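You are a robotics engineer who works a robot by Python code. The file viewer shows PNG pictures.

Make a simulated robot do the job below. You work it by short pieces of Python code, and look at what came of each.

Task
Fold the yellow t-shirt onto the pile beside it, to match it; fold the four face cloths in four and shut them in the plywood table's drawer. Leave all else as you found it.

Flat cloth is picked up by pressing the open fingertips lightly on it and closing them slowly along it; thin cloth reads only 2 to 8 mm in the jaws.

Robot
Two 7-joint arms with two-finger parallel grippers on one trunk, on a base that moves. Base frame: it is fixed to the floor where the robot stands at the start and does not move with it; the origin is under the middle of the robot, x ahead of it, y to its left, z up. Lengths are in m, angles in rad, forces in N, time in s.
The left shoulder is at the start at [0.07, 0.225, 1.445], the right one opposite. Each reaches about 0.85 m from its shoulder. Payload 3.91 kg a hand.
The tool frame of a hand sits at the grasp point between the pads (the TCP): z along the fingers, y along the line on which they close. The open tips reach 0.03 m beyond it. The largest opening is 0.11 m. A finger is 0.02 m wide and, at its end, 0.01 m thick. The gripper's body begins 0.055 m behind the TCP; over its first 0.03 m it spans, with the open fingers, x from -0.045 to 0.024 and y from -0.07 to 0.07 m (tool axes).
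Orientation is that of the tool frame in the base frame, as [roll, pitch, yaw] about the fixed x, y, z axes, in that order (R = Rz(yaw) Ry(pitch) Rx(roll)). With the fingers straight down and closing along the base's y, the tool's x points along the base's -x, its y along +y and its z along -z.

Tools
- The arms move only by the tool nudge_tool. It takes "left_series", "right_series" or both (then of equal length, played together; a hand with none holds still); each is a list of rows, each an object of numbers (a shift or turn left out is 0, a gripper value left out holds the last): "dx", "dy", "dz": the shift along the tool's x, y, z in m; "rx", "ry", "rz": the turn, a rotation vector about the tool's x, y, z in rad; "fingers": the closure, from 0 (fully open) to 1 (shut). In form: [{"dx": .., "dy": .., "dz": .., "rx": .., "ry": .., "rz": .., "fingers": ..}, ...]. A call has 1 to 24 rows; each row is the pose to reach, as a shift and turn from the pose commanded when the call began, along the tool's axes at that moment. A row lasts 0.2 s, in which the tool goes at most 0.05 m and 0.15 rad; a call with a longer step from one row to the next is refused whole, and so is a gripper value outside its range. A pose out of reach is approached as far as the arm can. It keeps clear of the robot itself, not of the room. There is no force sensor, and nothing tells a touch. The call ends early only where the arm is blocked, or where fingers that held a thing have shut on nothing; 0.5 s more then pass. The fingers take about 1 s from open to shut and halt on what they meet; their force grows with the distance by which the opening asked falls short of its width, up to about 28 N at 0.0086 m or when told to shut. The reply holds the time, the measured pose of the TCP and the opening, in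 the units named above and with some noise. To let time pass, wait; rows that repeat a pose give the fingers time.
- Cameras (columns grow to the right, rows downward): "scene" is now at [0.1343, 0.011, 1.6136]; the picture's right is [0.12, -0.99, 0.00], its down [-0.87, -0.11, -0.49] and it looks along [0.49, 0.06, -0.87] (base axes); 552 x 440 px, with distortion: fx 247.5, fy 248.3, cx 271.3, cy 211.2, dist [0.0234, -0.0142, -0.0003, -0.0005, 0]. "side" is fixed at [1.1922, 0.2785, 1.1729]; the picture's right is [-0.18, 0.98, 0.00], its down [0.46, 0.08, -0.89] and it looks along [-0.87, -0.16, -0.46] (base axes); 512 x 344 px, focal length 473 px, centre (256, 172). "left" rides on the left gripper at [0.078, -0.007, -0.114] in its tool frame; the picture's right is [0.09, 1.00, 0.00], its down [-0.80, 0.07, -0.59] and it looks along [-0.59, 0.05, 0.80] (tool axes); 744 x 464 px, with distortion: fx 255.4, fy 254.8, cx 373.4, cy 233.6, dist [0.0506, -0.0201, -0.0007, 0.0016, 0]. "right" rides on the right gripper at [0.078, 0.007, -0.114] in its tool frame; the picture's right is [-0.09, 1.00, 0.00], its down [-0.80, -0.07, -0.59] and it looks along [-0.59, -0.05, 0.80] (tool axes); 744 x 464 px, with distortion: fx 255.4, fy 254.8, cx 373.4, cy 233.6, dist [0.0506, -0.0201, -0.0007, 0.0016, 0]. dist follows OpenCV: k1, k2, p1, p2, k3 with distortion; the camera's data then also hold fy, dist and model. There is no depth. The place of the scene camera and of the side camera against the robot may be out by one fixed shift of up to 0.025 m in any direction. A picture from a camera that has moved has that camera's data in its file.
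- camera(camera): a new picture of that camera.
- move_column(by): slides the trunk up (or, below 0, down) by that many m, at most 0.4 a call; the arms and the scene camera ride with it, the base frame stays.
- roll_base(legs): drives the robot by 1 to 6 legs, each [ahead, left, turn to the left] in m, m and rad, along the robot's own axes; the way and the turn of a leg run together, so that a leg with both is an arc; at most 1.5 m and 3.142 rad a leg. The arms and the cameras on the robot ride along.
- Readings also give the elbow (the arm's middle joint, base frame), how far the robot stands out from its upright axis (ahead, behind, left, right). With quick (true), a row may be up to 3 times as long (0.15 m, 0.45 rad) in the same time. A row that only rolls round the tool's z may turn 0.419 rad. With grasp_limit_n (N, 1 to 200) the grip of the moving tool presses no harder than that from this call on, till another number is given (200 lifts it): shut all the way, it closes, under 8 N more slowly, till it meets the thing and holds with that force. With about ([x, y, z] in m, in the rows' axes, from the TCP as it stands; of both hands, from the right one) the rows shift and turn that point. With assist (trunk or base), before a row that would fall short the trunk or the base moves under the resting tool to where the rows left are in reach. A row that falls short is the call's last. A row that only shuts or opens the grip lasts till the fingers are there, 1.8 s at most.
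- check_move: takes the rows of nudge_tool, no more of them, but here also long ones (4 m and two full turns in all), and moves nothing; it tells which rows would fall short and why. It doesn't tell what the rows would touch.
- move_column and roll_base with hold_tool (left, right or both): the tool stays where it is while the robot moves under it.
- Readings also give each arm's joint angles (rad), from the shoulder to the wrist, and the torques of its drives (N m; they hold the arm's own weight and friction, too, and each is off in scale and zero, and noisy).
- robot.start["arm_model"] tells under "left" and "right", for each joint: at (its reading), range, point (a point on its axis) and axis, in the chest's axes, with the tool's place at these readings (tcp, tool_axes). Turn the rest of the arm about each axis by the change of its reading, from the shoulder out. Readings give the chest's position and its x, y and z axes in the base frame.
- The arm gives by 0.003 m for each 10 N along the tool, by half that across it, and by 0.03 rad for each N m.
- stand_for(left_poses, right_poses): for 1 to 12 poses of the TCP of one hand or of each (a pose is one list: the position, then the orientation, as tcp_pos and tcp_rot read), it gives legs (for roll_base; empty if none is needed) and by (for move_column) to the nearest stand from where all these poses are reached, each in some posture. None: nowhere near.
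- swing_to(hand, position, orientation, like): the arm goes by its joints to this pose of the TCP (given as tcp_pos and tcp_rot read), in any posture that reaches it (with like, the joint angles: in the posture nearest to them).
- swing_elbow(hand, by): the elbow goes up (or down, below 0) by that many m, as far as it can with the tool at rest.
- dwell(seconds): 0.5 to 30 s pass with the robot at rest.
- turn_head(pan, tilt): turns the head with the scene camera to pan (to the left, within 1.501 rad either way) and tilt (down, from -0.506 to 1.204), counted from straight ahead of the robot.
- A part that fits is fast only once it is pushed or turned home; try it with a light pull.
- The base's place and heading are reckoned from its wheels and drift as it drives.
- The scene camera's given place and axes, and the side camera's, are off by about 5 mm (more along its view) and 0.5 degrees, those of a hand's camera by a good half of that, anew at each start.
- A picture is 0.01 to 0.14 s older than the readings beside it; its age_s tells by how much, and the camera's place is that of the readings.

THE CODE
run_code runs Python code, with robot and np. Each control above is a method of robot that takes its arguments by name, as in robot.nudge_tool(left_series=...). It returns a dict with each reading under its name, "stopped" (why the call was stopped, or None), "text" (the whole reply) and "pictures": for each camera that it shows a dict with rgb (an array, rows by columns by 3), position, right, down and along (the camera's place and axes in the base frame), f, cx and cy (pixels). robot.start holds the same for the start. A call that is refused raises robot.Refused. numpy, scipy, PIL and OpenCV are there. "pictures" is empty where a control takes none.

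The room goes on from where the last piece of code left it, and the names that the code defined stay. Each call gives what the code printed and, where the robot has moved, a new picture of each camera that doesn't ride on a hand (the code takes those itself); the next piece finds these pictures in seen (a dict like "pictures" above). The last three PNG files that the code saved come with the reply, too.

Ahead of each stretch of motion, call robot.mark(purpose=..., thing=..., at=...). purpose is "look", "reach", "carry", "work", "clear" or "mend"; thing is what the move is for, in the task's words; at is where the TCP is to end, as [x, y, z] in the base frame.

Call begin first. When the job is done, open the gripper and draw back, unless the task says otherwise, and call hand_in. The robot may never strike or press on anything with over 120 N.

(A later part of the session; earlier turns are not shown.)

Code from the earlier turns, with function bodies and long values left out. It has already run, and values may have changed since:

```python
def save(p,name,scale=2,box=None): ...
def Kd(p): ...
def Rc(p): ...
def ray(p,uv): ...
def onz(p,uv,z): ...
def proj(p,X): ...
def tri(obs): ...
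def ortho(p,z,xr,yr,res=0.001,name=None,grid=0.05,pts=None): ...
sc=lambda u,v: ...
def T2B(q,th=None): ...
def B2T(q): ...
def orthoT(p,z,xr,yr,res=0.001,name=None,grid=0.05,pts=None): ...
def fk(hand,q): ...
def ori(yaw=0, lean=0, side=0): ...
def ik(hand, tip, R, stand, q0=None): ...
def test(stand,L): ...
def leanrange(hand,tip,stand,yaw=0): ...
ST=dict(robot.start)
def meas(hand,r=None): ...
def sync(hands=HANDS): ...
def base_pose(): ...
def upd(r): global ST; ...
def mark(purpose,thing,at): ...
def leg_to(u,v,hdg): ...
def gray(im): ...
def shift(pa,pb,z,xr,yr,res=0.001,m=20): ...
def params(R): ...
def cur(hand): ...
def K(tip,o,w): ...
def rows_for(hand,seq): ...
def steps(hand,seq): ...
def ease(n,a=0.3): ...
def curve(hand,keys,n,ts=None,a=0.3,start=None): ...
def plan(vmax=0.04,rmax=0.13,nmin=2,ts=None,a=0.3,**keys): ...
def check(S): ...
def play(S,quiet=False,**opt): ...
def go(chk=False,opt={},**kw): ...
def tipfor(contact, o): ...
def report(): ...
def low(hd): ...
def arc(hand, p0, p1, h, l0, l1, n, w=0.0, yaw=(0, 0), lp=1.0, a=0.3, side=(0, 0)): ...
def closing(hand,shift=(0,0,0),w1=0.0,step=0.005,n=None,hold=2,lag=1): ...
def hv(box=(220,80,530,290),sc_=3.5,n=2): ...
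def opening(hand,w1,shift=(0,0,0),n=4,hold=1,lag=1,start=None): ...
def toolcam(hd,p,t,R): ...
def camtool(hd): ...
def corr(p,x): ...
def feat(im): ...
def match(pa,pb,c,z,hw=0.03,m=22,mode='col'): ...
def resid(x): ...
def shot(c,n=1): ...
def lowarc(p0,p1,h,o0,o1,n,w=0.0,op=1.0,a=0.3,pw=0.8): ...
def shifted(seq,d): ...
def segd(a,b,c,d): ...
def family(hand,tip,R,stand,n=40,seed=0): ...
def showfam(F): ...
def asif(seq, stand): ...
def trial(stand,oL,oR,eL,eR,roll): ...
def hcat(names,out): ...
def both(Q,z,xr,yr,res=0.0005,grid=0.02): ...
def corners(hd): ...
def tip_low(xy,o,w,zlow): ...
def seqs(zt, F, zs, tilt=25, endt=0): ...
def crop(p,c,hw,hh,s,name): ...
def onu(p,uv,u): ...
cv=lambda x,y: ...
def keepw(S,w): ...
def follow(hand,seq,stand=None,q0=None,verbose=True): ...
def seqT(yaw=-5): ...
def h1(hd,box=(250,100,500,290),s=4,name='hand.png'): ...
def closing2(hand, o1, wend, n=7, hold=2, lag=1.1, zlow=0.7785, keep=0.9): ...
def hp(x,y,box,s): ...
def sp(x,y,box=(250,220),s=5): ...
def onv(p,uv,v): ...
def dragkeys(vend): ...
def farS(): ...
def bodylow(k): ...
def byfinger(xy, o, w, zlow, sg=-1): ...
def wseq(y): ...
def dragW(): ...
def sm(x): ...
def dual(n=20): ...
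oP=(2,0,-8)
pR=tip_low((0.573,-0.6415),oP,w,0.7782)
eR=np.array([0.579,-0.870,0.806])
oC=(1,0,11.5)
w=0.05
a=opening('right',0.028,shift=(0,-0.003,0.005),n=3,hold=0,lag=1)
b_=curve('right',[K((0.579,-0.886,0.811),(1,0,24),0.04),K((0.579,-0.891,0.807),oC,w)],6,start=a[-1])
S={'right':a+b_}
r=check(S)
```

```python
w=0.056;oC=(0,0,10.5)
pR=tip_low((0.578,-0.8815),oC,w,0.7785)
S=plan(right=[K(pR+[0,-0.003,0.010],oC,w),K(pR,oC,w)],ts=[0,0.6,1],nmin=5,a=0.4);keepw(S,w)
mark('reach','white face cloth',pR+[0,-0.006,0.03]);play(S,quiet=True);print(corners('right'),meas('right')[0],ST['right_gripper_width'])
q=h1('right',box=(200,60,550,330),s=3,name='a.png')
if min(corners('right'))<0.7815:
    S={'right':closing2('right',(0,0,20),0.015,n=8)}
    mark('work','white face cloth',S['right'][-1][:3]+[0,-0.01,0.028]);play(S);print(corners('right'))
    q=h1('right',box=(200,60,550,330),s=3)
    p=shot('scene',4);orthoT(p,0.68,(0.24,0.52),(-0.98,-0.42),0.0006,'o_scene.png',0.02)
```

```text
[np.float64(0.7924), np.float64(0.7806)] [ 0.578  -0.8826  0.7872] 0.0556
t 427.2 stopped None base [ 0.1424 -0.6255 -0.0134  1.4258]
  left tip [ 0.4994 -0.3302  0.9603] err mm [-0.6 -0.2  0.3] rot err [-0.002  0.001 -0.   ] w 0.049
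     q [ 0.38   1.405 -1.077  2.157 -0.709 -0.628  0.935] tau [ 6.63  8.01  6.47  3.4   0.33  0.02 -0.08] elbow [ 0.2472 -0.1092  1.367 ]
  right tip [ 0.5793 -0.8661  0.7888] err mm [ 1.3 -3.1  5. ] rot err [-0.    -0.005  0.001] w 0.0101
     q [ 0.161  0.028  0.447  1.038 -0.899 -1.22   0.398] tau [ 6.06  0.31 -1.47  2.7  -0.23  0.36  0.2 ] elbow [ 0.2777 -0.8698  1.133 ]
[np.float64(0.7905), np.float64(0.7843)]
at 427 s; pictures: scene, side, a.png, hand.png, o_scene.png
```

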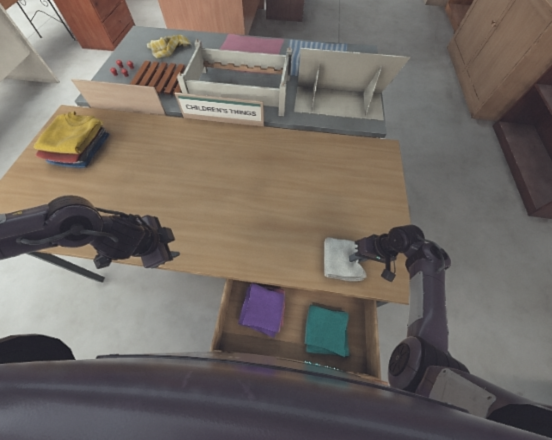

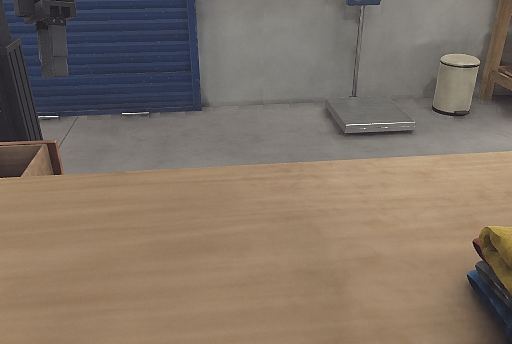

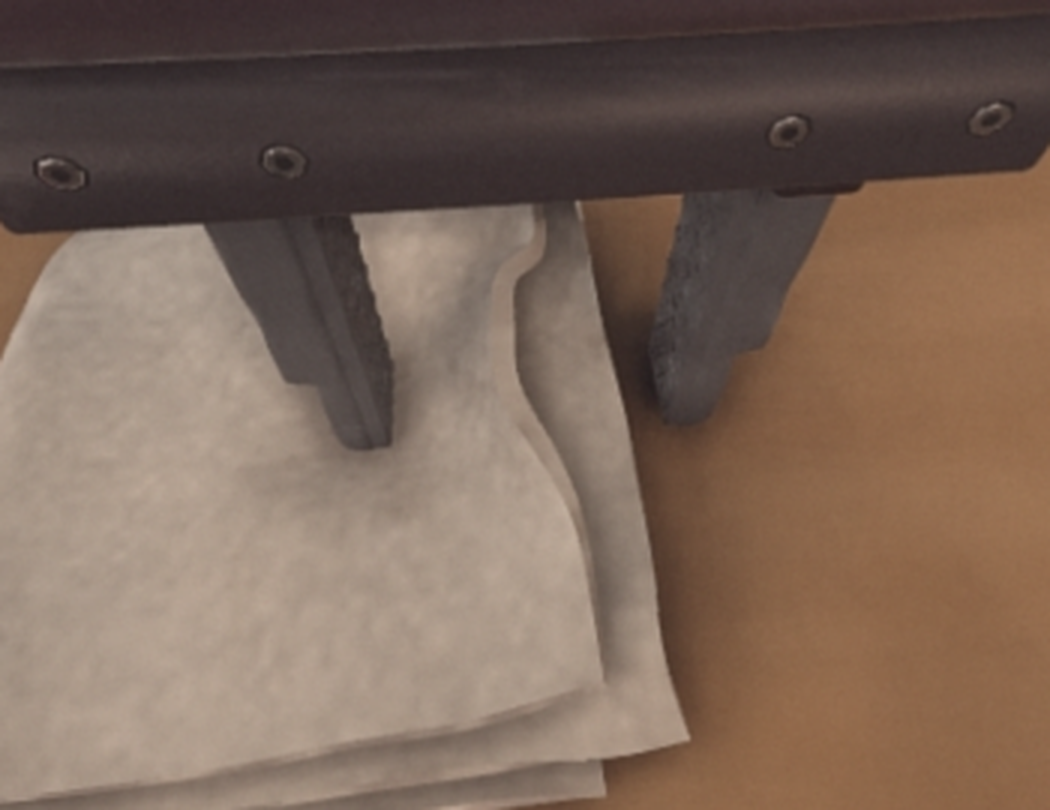

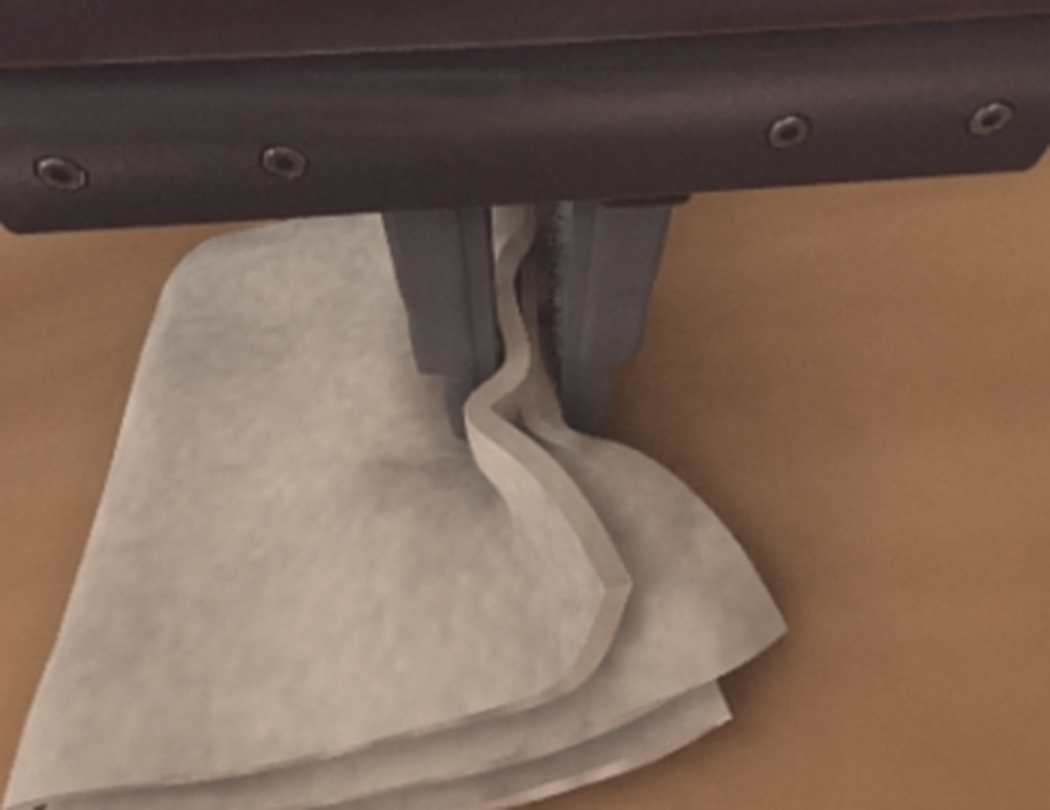

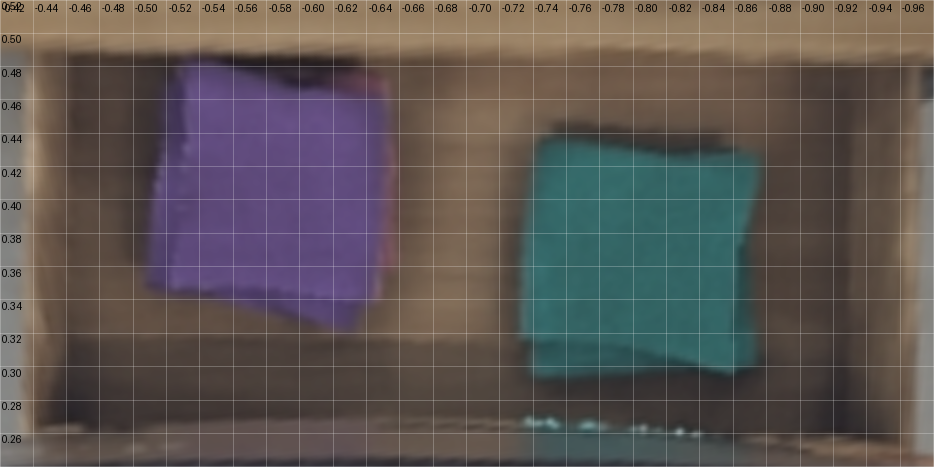

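```python
keys=[K((0.575,-0.84,0.85),(0,0,20),0),K((0.555,-0.812,0.905),(0,0,19),0)]
k1=[K((0.50,-0.795,0.92),(0,0,19),0),K((0.41,-0.775,0.912),(0,0,19),0),K((0.368,-0.765,0.865),(0,0,19),0)]
k2=[K((0.364,-0.76,0.779),(0,0,19),0),K((0.367,-0.793,0.747),(0,0,19),0),K((0.372,-0.828,0.711),(0,0,19),0)]
S=plan(right=keys,vmax=0.026);print(len(S['right']))
r=check({'right':S['right']+k1+k2})
if 'every row' in r['text']:
    mark('carry','white face cloth',(0.372,-0.838,0.739));play(S)
    q=h1('right',box=(120,0,640,330),s=2.2,name='a.png')
    p=shot('scene',3);save(p,'scene.png',6,(270,200,420,310))
```

```text
7
check: every row is in reach
t 431.1 stopped None base [ 0.1424 -0.6255  0.0439  1.4252]
  left tip [ 0.4999 -0.3306  0.9603] err mm [-0.1 -0.6  0.3] rot err [-0.001  0.002 -0.   ] w 0.049
     q [ 0.38   1.408 -1.077  2.164 -0.709 -0.63   0.937] tau [ 6.56  7.81  6.56  3.12  0.36  0.04 -0.09] elbow [ 0.2463 -0.109   1.368 ]
  right tip [ 0.5542 -0.8123  0.9046] err mm [-0.8 -0.3 -0.4] rot err [-0.    -0.002  0.   ] w 0.0085
     q [ 0.429  0.822 -0.812  1.597 -1.197 -0.365  1.899] tau [11.96  5.39  6.2   4.58  0.17  0.29  0.11] elbow [ 0.3127 -1.0625  1.236 ]
at 432 s; pictures: scene, side, a.png, scene.png
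```

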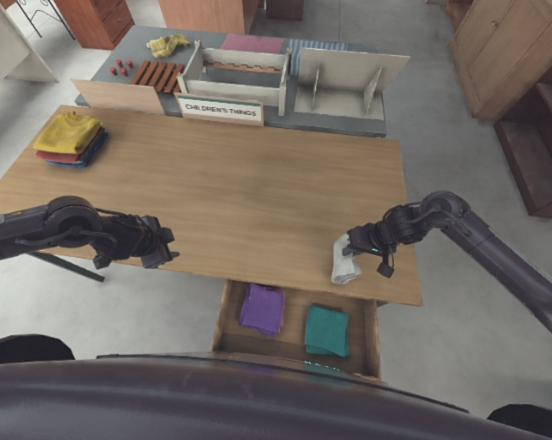

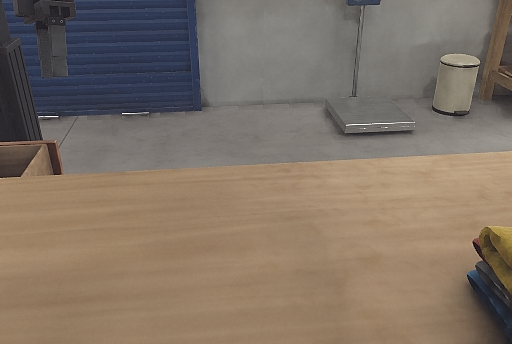

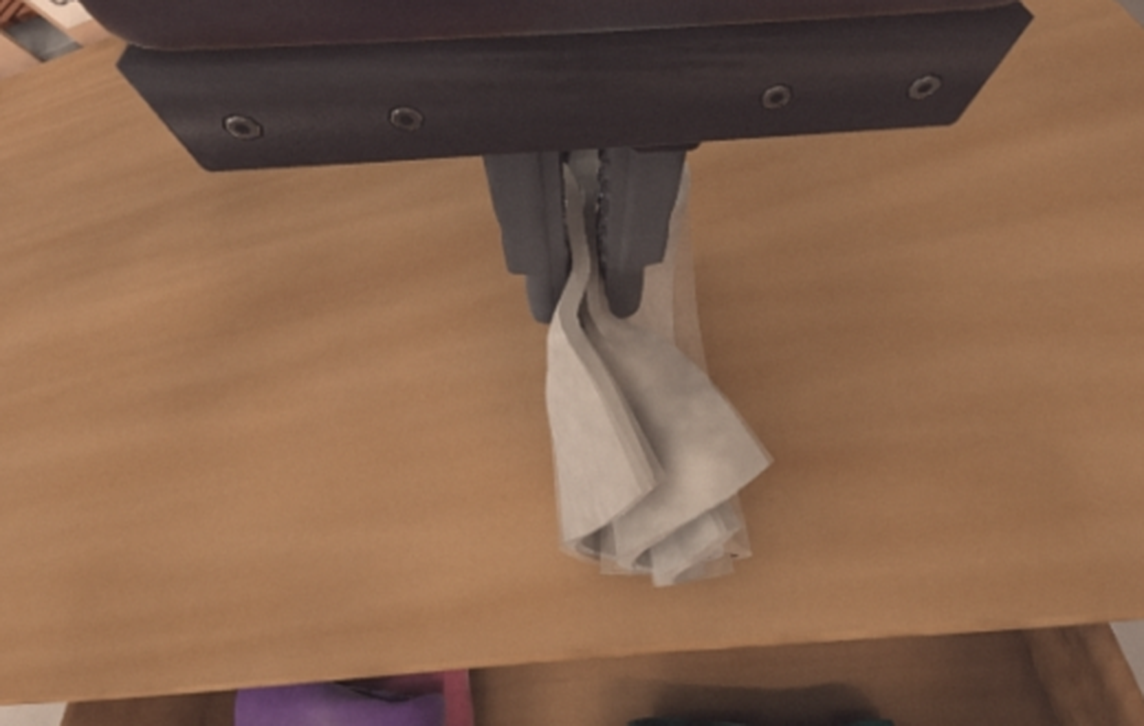

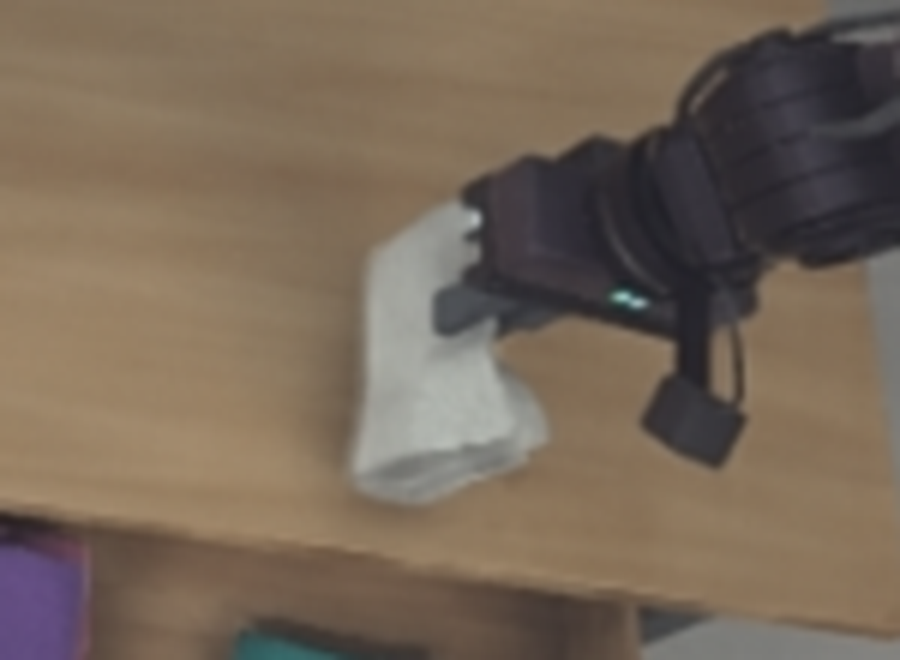

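```python
S=plan(right=k1,vmax=0.028);print(len(S['right']));r=check({'right':S['right']+k2})
if 'every row' in r['text']:
    play(S)
    import time
    q=h1('right',box=(120,0,640,330),s=2.2,name='a.png')
    p=shot('scene',3);save(p,'scene.png',6,(230,250,410,380))
    orthoT(p,0.775,(0.24,0.50),(-0.94,-0.64),0.0004,'o_scene.png',0.02)
```

```text
11
check: every row is in reach
t 436.4 stopped None base [ 0.1424 -0.6255  0.0439  1.4252]
  left tip [ 0.4998 -0.3307  0.9603] err mm [-0.2 -0.7  0.3] rot err [-0.001  0.002 -0.   ] w 0.049
     q [ 0.38   1.407 -1.075  2.161 -0.71  -0.628  0.937] tau [ 6.28  7.64  6.21  2.99  0.37  0.01 -0.09] elbow [ 0.2472 -0.1092  1.367 ]
  right tip [ 0.3677 -0.7653  0.8649] err mm [-0.3 -0.3 -0.1] rot err [ 0.002 -0.003 -0.002] w 0.0085
     q [-0.038  0.995 -0.915  2.002 -0.733 -0.581  1.838] tau [3.92 6.52 3.17 6.62 0.08 0.26 0.05] elbow [ 0.2164 -1.0957  1.248 ]
at 437 s; pictures: scene, side, a.png, scene.png, o_scene.png
```

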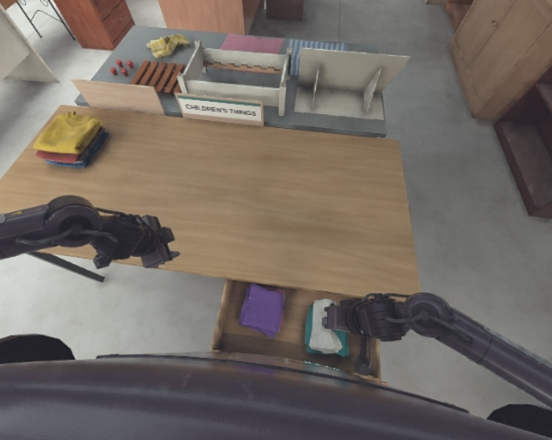

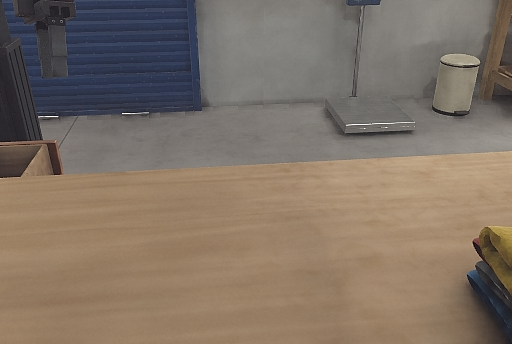

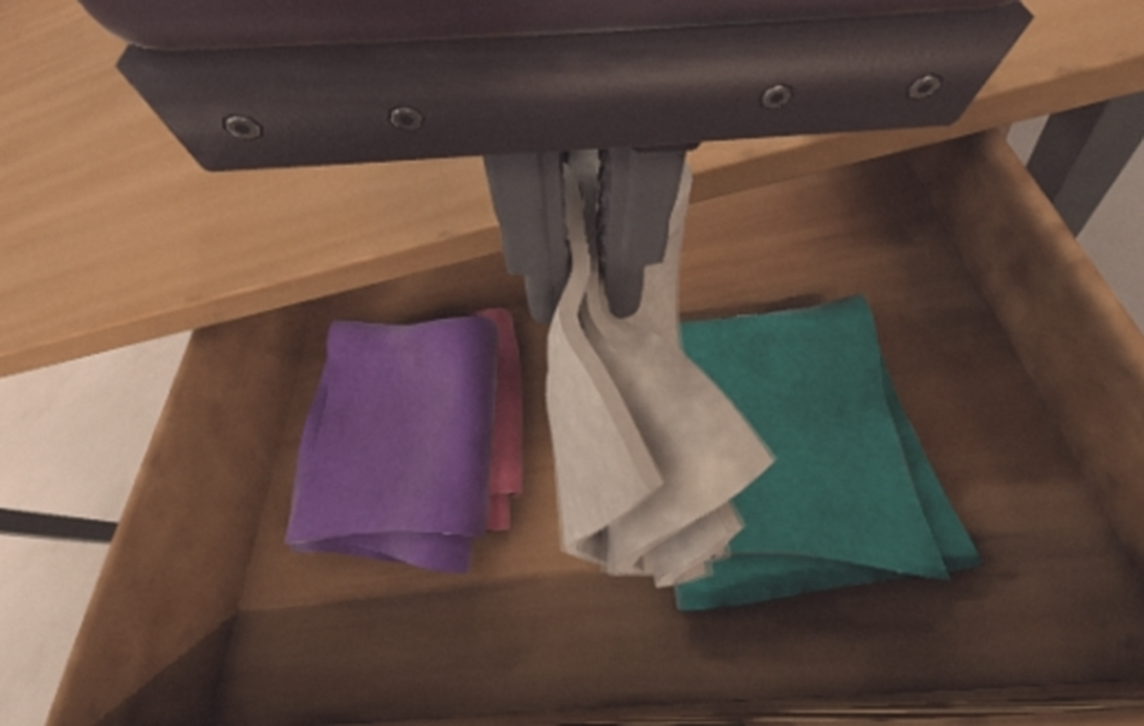

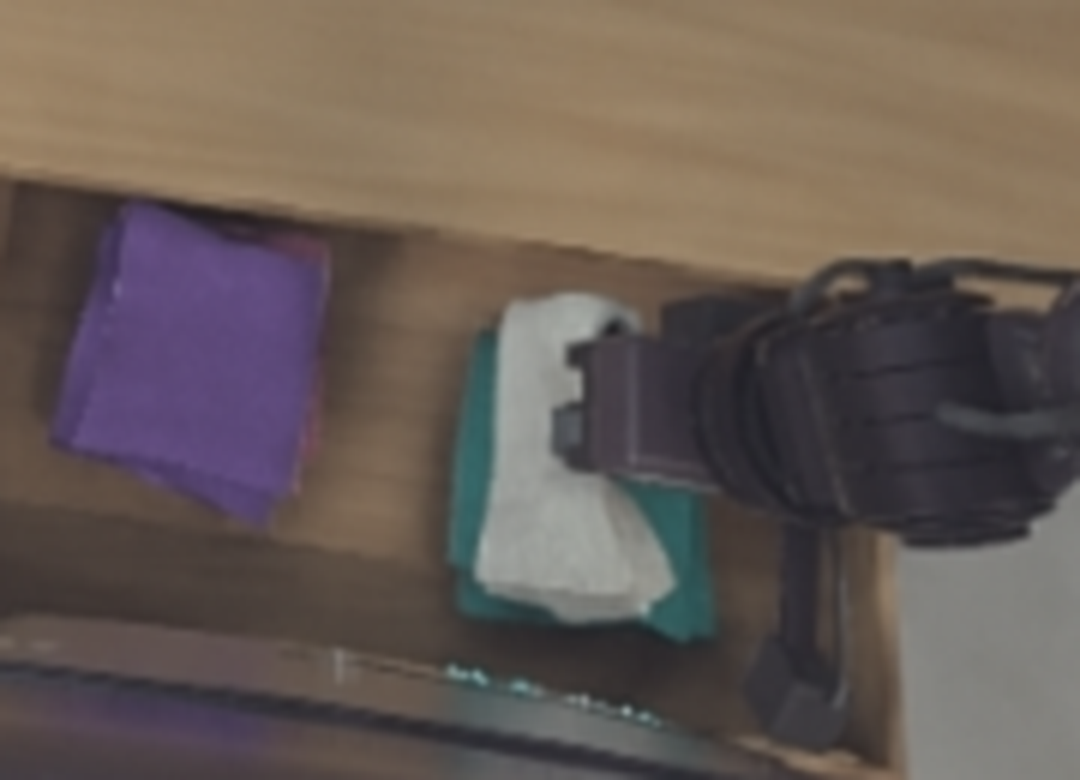

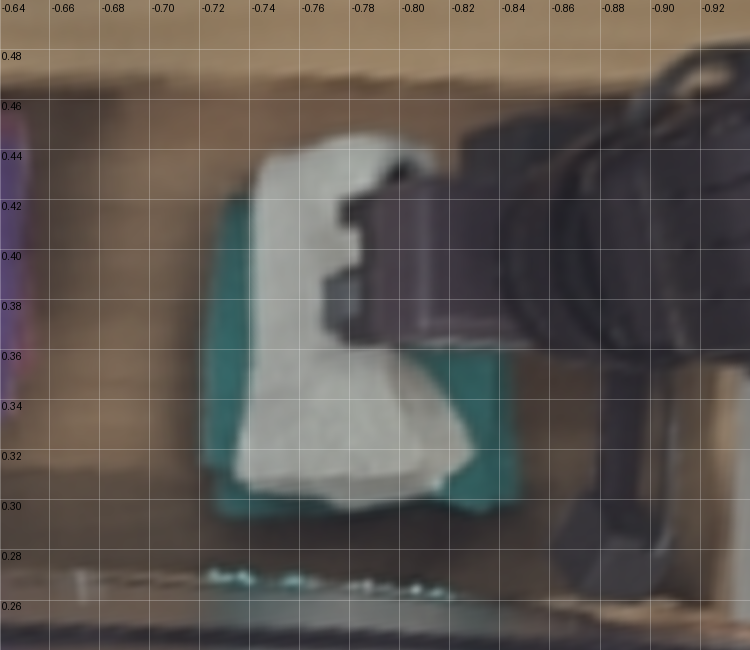

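```python
k2=[K((0.360,-0.758,0.779),(0,0,19),0),K((0.367,-0.792,0.747),(0,0,19),0),K((0.377,-0.828,0.712),(0,0,19),0)]
S=plan(right=k2,vmax=0.026,ts=[0,0.38,0.68,1],nmin=12);r=check(S);print(bodylow(S['right'][-1]))
if 'every row' in r['text']:
    mark('carry','white face cloth',(0.377,-0.838,0.74));play(S)
    q=h1('right',box=(120,0,640,330),s=2.2,name='a.png')
    p=shot('scene',3);save(p,'scene.png',6,(230,250,410,380))
```

```text
check: every row is in reach
(array([ 0.422, -0.922,  0.77 ]), np.float64(0.422))
t 439.6 stopped None base [ 0.1424 -0.6255  0.0439  1.4257]
  left tip [ 0.4999 -0.3307  0.9602] err mm [-0.1 -0.7  0.2] rot err [-0.001  0.002 -0.   ] w 0.049
     q [ 0.38   1.405 -1.077  2.159 -0.709 -0.628  0.935] tau [ 6.01  8.61  6.35  3.02  0.37  0.   -0.09] elbow [ 0.2472 -0.1092  1.368 ]
  right tip [ 0.377  -0.8285  0.7115] err mm [ 0.  -0.5 -0.5] rot err [ 0.002 -0.003  0.   ] w 0.0085
     q [ 0.01   0.78  -1.014  1.354 -0.522 -0.271  1.456] tau [ 4.55  6.52  3.09  4.58 -0.04  0.24  0.14] elbow [ 0.2244 -1.0511  1.201 ]
at 440 s; pictures: scene, side, a.png, scene.png
```

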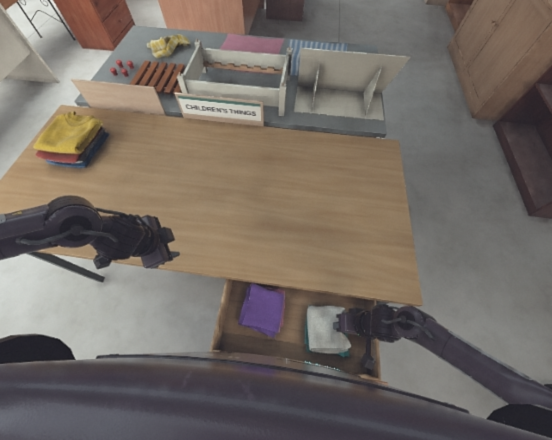

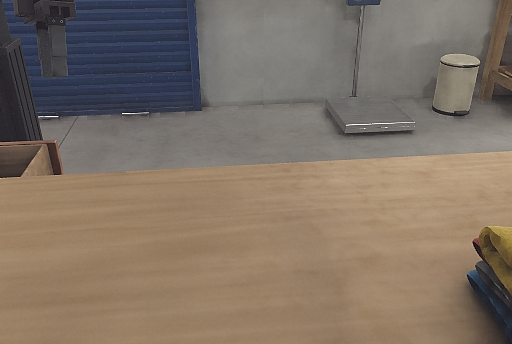

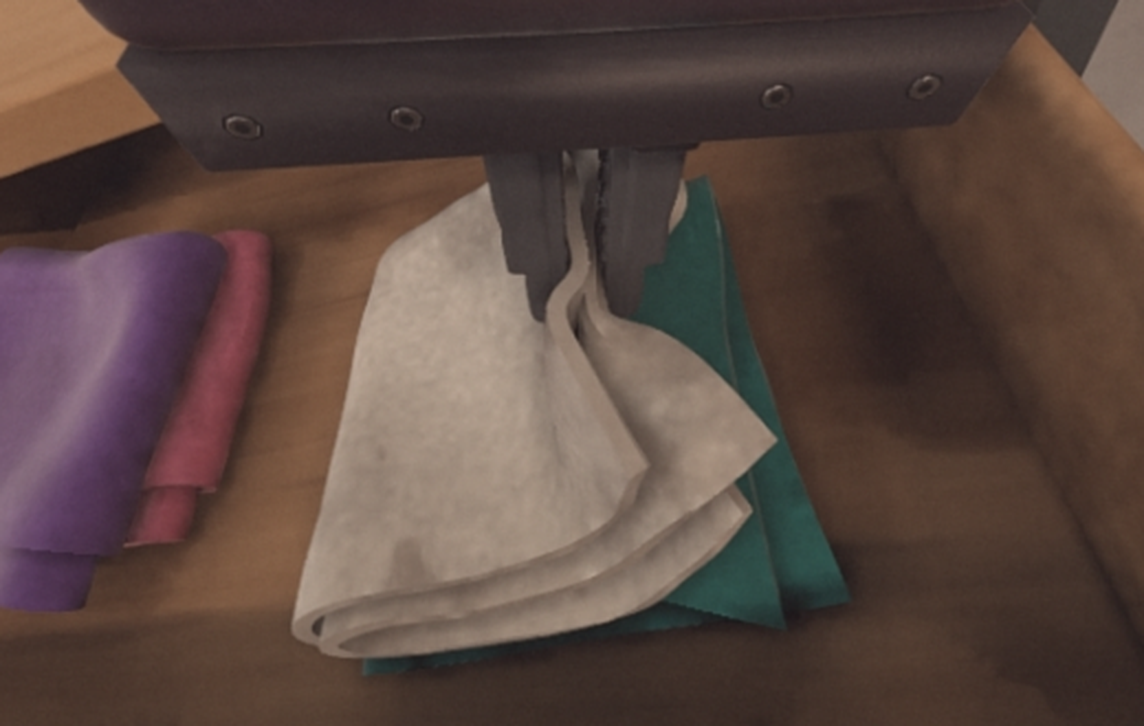

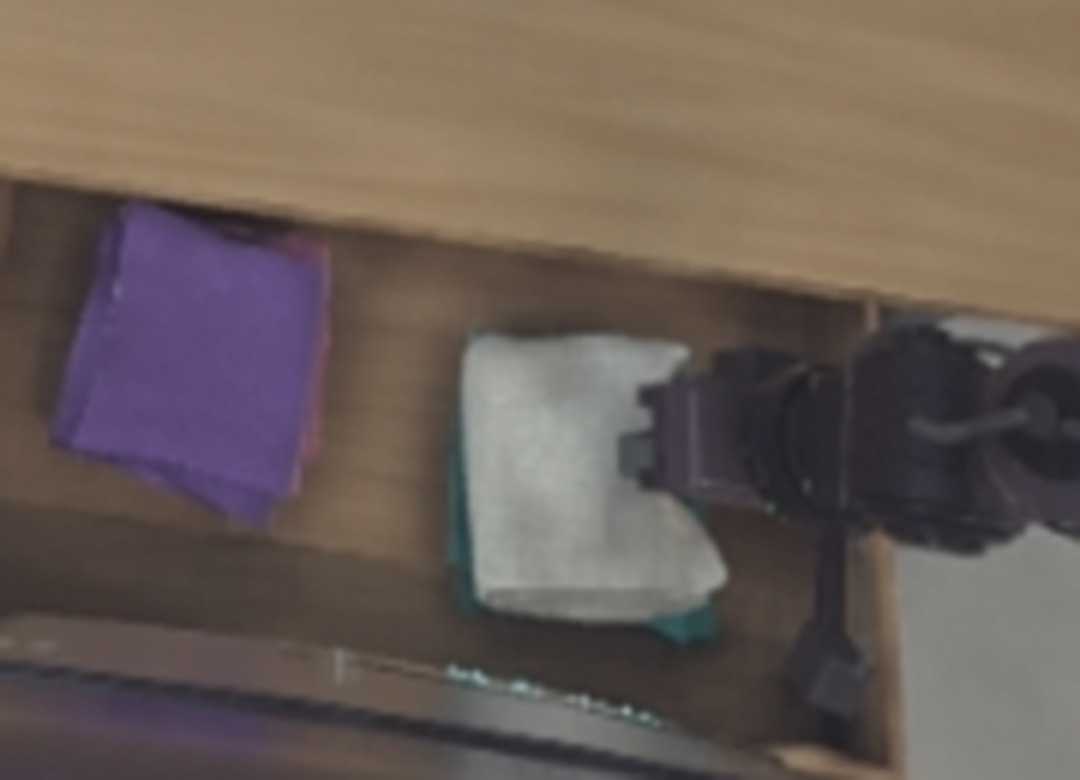

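```python
mark('clear','white face cloth',(0.377,-0.865,0.767))
a=opening('right',0.04,shift=(0,-0.014,0.006),n=4,hold=0,lag=1)
for k in a: k[6]=max(k[6],0.015)
b_=curve('right',[K((0.377,-0.854,0.723),(0,0,13),0.04),K((0.377,-0.86,0.738),(0,0,9),0.04)],4,start=a[-1])
S={'right':a+b_};print([bodylow(k)[0] for k in S['right']])
play(S)
q=h1('right',box=(120,0,640,330),s=2.2,name='a.png')
orthoT(q,0.695,(0.26,0.48),(-0.94,-0.68),0.0003,'o_right.png',0.02)
p=shot('scene',3);save(p,'scene.png',6,(230,250,410,380))
```

```text
[array([ 0.422, -0.922,  0.77 ]), array([ 0.422, -0.925,  0.771]), array([ 0.422, -0.929,  0.773]), array([ 0.422, -0.932,  0.774]), array([ 0.422, -0.937,  0.779]), array([ 0.422, -0.941,  0.789]), array([ 0.422, -0.943,  0.801]), array([ 0.422, -0.942,  0.811])]
t 442.5 stopped None base [ 0.1424 -0.6255  0.0439  1.4257]
  left tip [ 0.4999 -0.3308  0.9602] err mm [-0.1 -0.8  0.2] rot err [-0.001  0.002 -0.   ] w 0.049
     q [ 0.38   1.405 -1.077  2.159 -0.709 -0.628  0.935] tau [ 6.14  8.31  6.31  3.36  0.42  0.04 -0.09] elbow [ 0.2472 -0.1092  1.367 ]
  right tip [ 0.377 -0.86   0.738] err mm [-0. -0. -0.] rot err [0.001 0.    0.   ] w 0.04
     q [-0.005  0.867 -1.     1.525 -0.55  -0.51   1.536] tau [ 4.45  6.85  2.96  5.32 -0.07  0.08  0.2 ] elbow [ 0.2209 -1.0699  1.219 ]
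at 442 s; pictures: scene, side, a.png, o_right.png, scene.png
```

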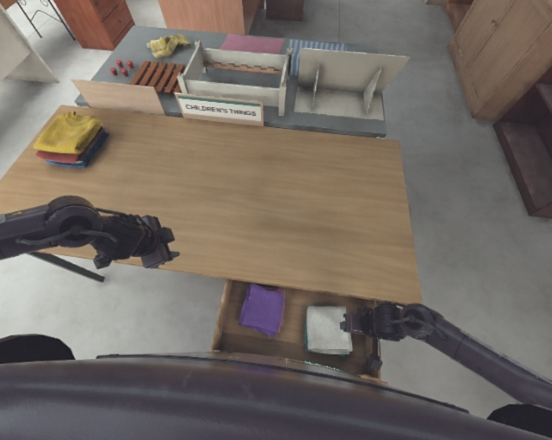

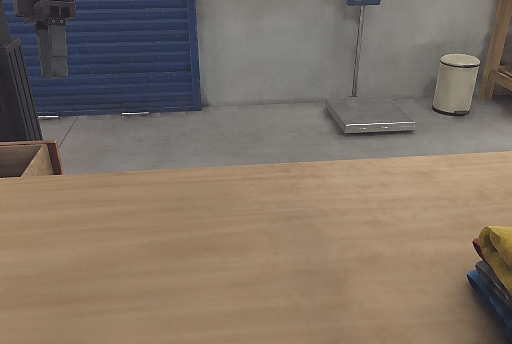

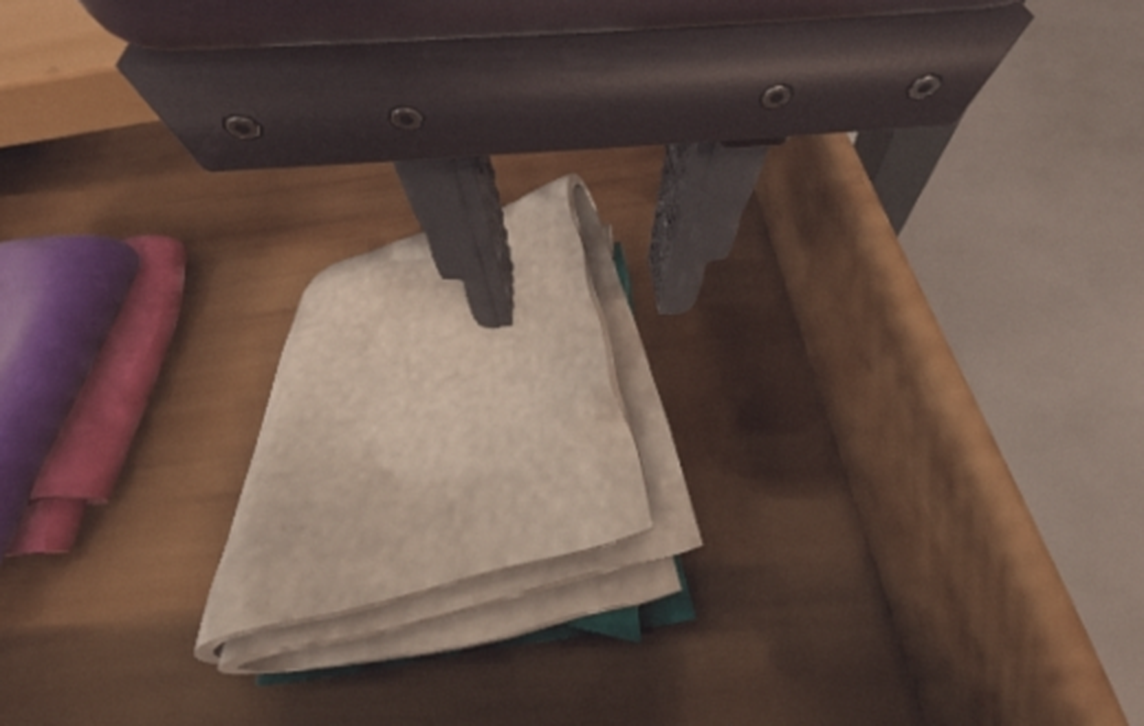

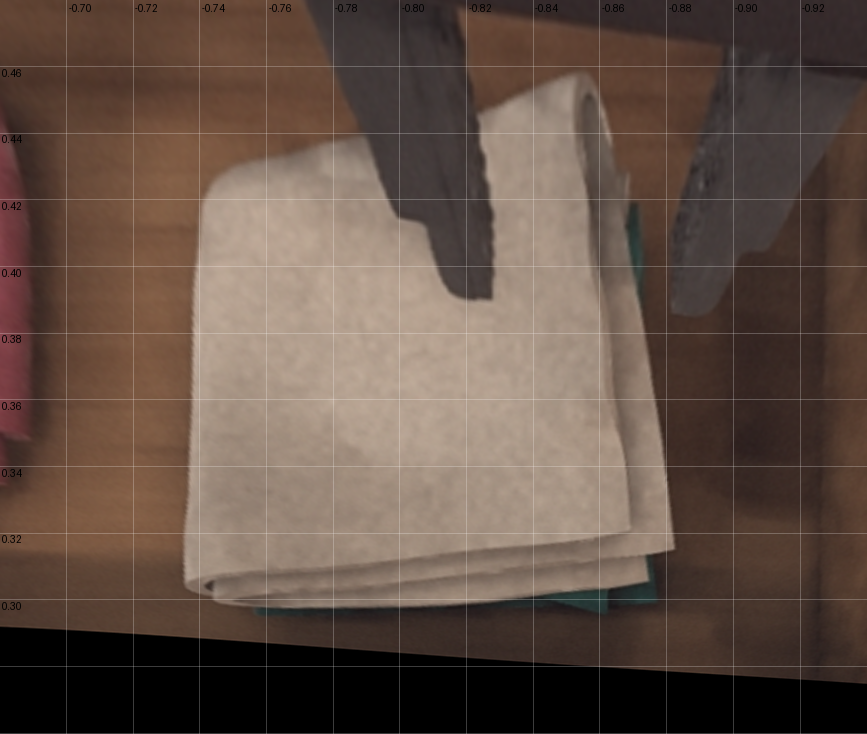

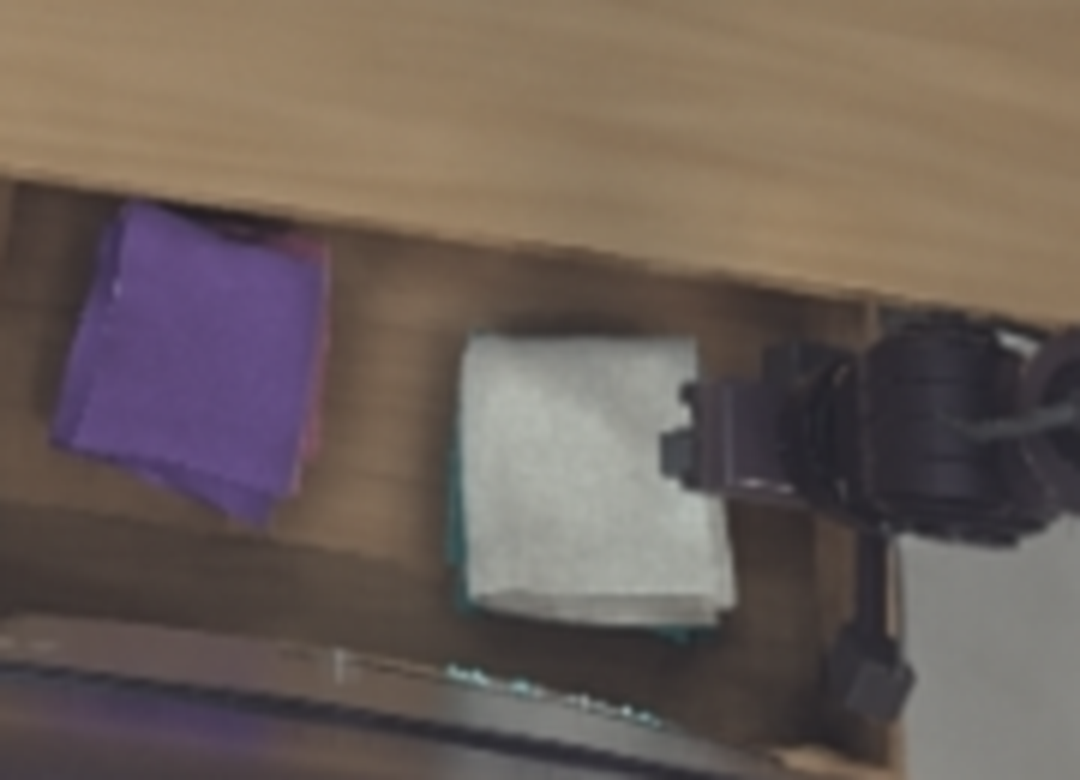

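```python
report()
ps=shot('scene',1); pd=shot('side',1)
save(ps,'a_scene.png',2); save(pd,'a_side.png',2)
pr=h1('right',(120,0,640,330),2,'a_right.png')
```

```text
t 442.5 stopped None base [ 0.1424 -0.6255  0.0439  1.4257]
  left tip [ 0.4999 -0.3308  0.9602] err mm [-0.1 -0.8  0.2] rot err [-0.001  0.002 -0.   ] w 0.049
     q [ 0.38   1.405 -1.077  2.159 -0.709 -0.628  0.935] tau [ 6.14  8.31  6.31  3.36  0.42  0.04 -0.09] elbow [ 0.2472 -0.1092  1.367 ]
  right tip [ 0.377 -0.86   0.738] err mm [-0. -0. -0.] rot err [0.001 0.    0.   ] w 0.04
     q [-0.005  0.867 -1.     1.525 -0.55  -0.51   1.536] tau [ 4.45  6.85  2.96  5.32 -0.07  0.08  0.2 ] elbow [ 0.2209 -1.0699  1.219 ]
at 442 s; pictures: a_scene.png, a_side.png, a_right.png
```

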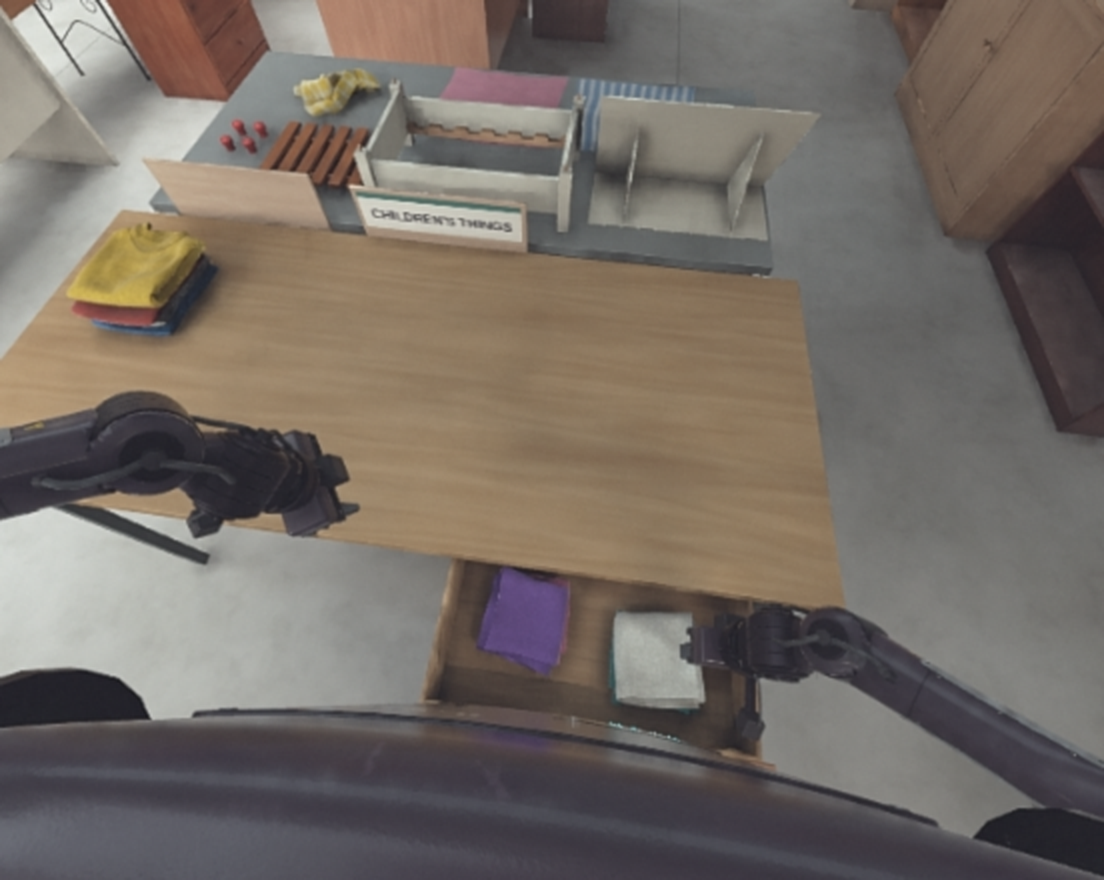

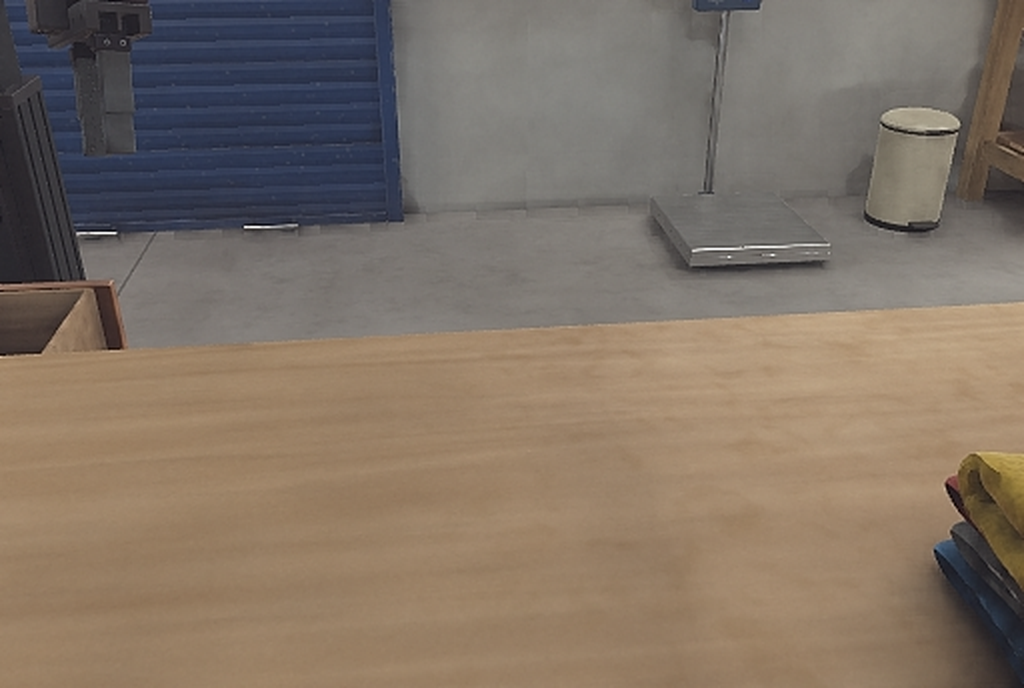

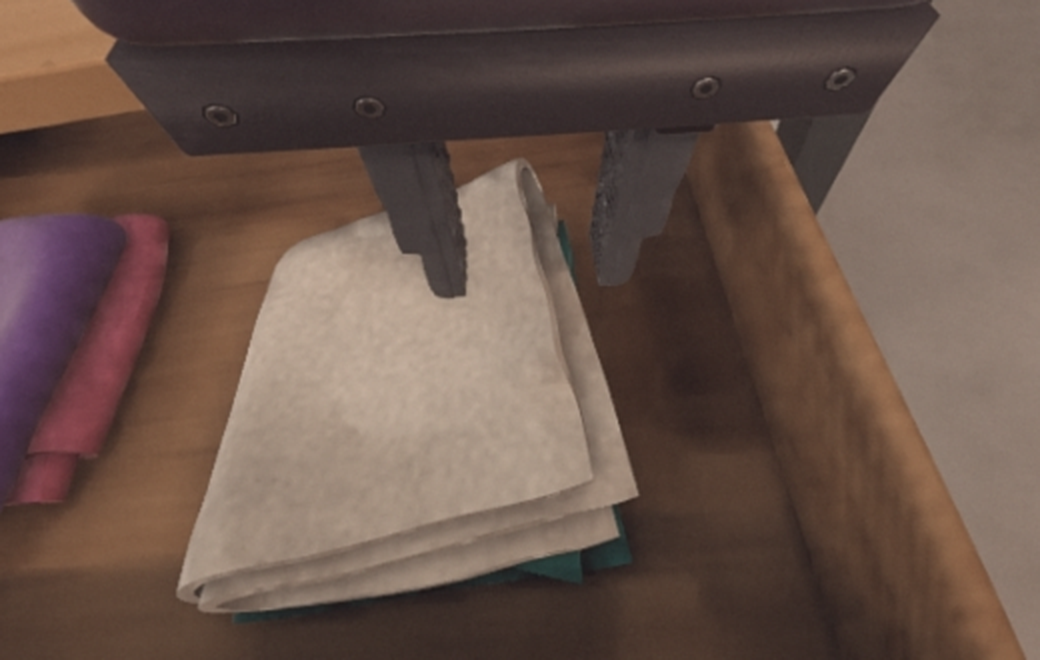

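```python
bx=(120,0,640,330)
save(ps,'b_scene.png',6,(220,265,390,385))
X,e=tri([(pr,hp(521,160,bx,2)),(ps,(690/2-0.5,612.5/2-0.5))]);print(B2T(X),e)
seq=[K((0.377,-0.86,0.738),(0,0,9),0.04),K((0.35,-0.86,0.80),(0,5,5),0.03),K((0.26,-0.855,0.815),(0,20,0),0.02),K((0.20,-0.85,0.77),(0,35,0),0.0),K((0.205,-0.85,0.705),(0,40,0),0.0),K((0.235,-0.85,0.695),(0,40,0),0.0),K((0.35,-0.85,0.695),(0,40,0),0.0),K((0.48,-0.85,0.695),(0,40,0),0.0)]
follow('right',seq)
print([ (n,robot.start['arm_model']['right'][n]) for n in robot.start['arm_model']['right']][:3] if isinstance(robot.start['arm_model']['right'],dict) else robot.start['arm_model']['right'])
```

```text
[ 0.4434 -0.8565  0.7107] [array([ 0.3, -0.3]), array([ 0.1, -0.1])]
[ 0.377 -0.86   0.738  0.     0.     9.   ] e 0.000 a 0.00 [-0.    0.87 -1.    1.52 -0.56 -0.51  1.54] elb [ 0.22 -1.07  1.22] cf 0.160
[ 0.35 -0.86  0.8   0.    5.    5.  ] e 0.000 a 0.00 [-0.12  1.06 -1.02  1.86 -0.39 -0.69  1.58] elb [ 0.2  -1.1   1.26] cf 0.157
[ 0.26  -0.855  0.815  0.    20.     0.   ] e 0.000 a 0.00 [-0.42  1.02 -1.29  1.92  0.7  -0.67  0.93] elb [ 0.14 -1.1   1.27] cf 0.144
[ 0.2  -0.85  0.77  0.   35.    0.  ] e 0.000 a 0.00 [-0.54  0.73 -1.39  1.45  1.07 -0.26  0.88] elb [ 0.09 -1.04  1.22] cf 0.159
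[ 0.205 -0.85   0.705  0.    40.     0.   ] e 0.000 a 0.00 [-0.48  0.47 -1.35  0.98  1.05 -0.08  1.04] elb [ 0.08 -0.97  1.18] cf 0.165
[ 0.235 -0.85   0.695  0.    40.     0.   ] e 0.000 a 0.00 [-0.43  0.48 -1.33  0.98  0.99 -0.1   1.04] elb [ 0.1  -0.97  1.17] cf 0.164
[ 0.35  -0.85   0.695  0.    40.     0.   ] e 0.000 a 0.00 [-0.26  0.56 -1.28  1.13  0.8  -0.22  1.  ] elb [ 0.15 -0.99  1.17] cf 0.161
[ 0.48  -0.85   0.695  0.    40.     0.   ] e 0.000 a 0.00 [-0.05  0.54 -1.2   1.1   0.54 -0.29  1.03] elb [ 0.2  -0.99  1.16] cf 0.159
[('at', [0.10734, -0.04485, -0.49585, 1.56957, 0.09704, -1.68337, 0.40125]), ('range', [[-1.15192, 2.96706], [-0.40143, 2.56563], [-2.56563, 2.56563], [0.03491, 2.51327], [-1.46608, 1.46608], [-2.00713, 2.00713], [-3.00197, 3.00197]]), ('point', [[0.0657, -0.1562, 0.0003], [0.0657, -0.2262, 0.0002], [0.0756, -0.2221, -0.0892], [0.1161, -0.203, -0.2953], [0.3668, -0.0666, -0.2817], [0.4354, -0.0375, -0.2729], [0.4357, -0.0374, -0.3279]])]
at 442 s; pictures: b_scene.png
```

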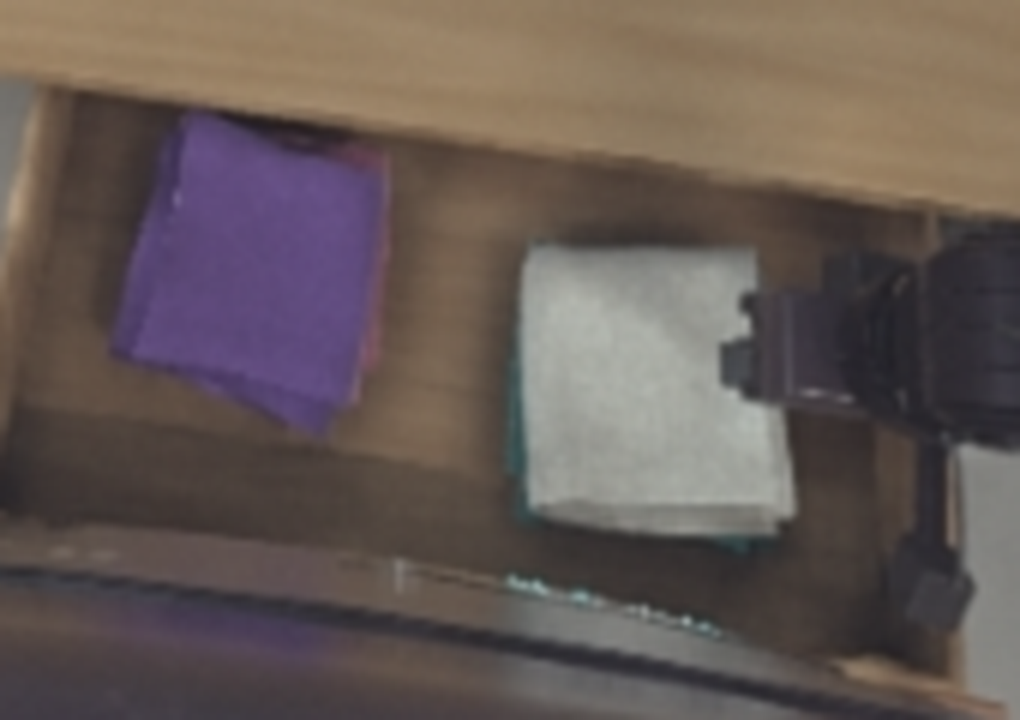

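```python
keys=[K((0.355,-0.86,0.782),(0,6,5),0.035),K((0.27,-0.855,0.795),(0,20,0),0.02),K((0.208,-0.85,0.765),(0,33,0),0.0),K((0.212,-0.85,0.70),(0,40,0),0.0)]
S=plan(right=keys,vmax=0.035)
for k in S['right']: print(np.round(k,3),bodylow(k))
r=check(S)
if 'every row' in r['text']:
    mark('reach','drawer',keys[-1][:3])
    play(S)
    pr=h1('right',(0,0,744,464),1.5,'a_right.png')
```

```text
[ 0.373 -0.86   0.752  0.     1.389  7.902  0.039] (array([ 0.347, -0.941,  0.826]), np.float64(0.416))
[ 0.365 -0.86   0.771  0.     3.554  6.391  0.037] (array([ 0.337, -0.939,  0.846]), np.float64(0.405))
[ 0.353 -0.86   0.783  0.     6.516  4.741  0.035] (array([ 0.32 , -0.937,  0.859]), np.float64(0.388))
[ 0.331 -0.859  0.789  0.    10.312  2.814  0.031] (array([ 0.293, -0.933,  0.865]), np.float64(0.361))
[ 0.302 -0.857  0.793  0.    14.797  0.935  0.026] (array([ 0.257, -0.929,  0.868]), np.float64(0.324))
[ 0.272 -0.855  0.795  0.    19.66   0.005  0.02 ] (array([ 0.221, -0.925,  0.867]), np.float64(0.286))
[ 0.241 -0.853  0.789  0.    24.979  0.     0.011] (array([ 0.183, -0.923,  0.856]), np.float64(0.246))
[ 0.214 -0.851  0.776  0.    30.212  0.     0.002] (array([ 0.151, -0.921,  0.837]), np.float64(0.21))
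[ 0.208 -0.85   0.759  0.    34.111  0.     0.   ] (array([ 0.14 , -0.92 ,  0.816]), np.float64(0.198))
[ 0.209 -0.85   0.738  0.    36.922  0.     0.   ] (array([ 0.138, -0.92 ,  0.792]), np.float64(0.193))
[ 0.21  -0.85   0.716  0.    38.858  0.     0.   ] (array([ 0.138, -0.92 ,  0.768]), np.float64(0.192))
[ 0.212 -0.85   0.7    0.    40.     0.     0.   ] (array([ 0.139, -0.92 ,  0.75 ]), np.float64(0.192))
check: every row is in reach
t 445.9 stopped None base [ 0.1424 -0.6255  0.0439  1.4249]
  left tip [ 0.4996 -0.3303  0.9601] err mm [-0.4 -0.3  0.1] rot err [-0.001  0.002 -0.   ] w 0.049
     q [ 0.382  1.403 -1.075  2.157 -0.716 -0.627  0.939] tau [ 6.32  8.28  6.25  3.28  0.39  0.01 -0.08] elbow [ 0.2472 -0.1092  1.366 ]
  right tip [ 0.2123 -0.8501  0.6987] err mm [ 0.3 -0.1 -1.3] rot err [ 0.001  0.002 -0.001] w 0.0
     q [-0.422  0.471 -1.443  0.946  1.063 -0.131  1.105] tau [-5.8   2.5  -1.69  2.64  1.05  0.35  0.13] elbow [ 0.101 -0.971  1.172]
at 446 s; pictures: scene, side, a_right.png
```

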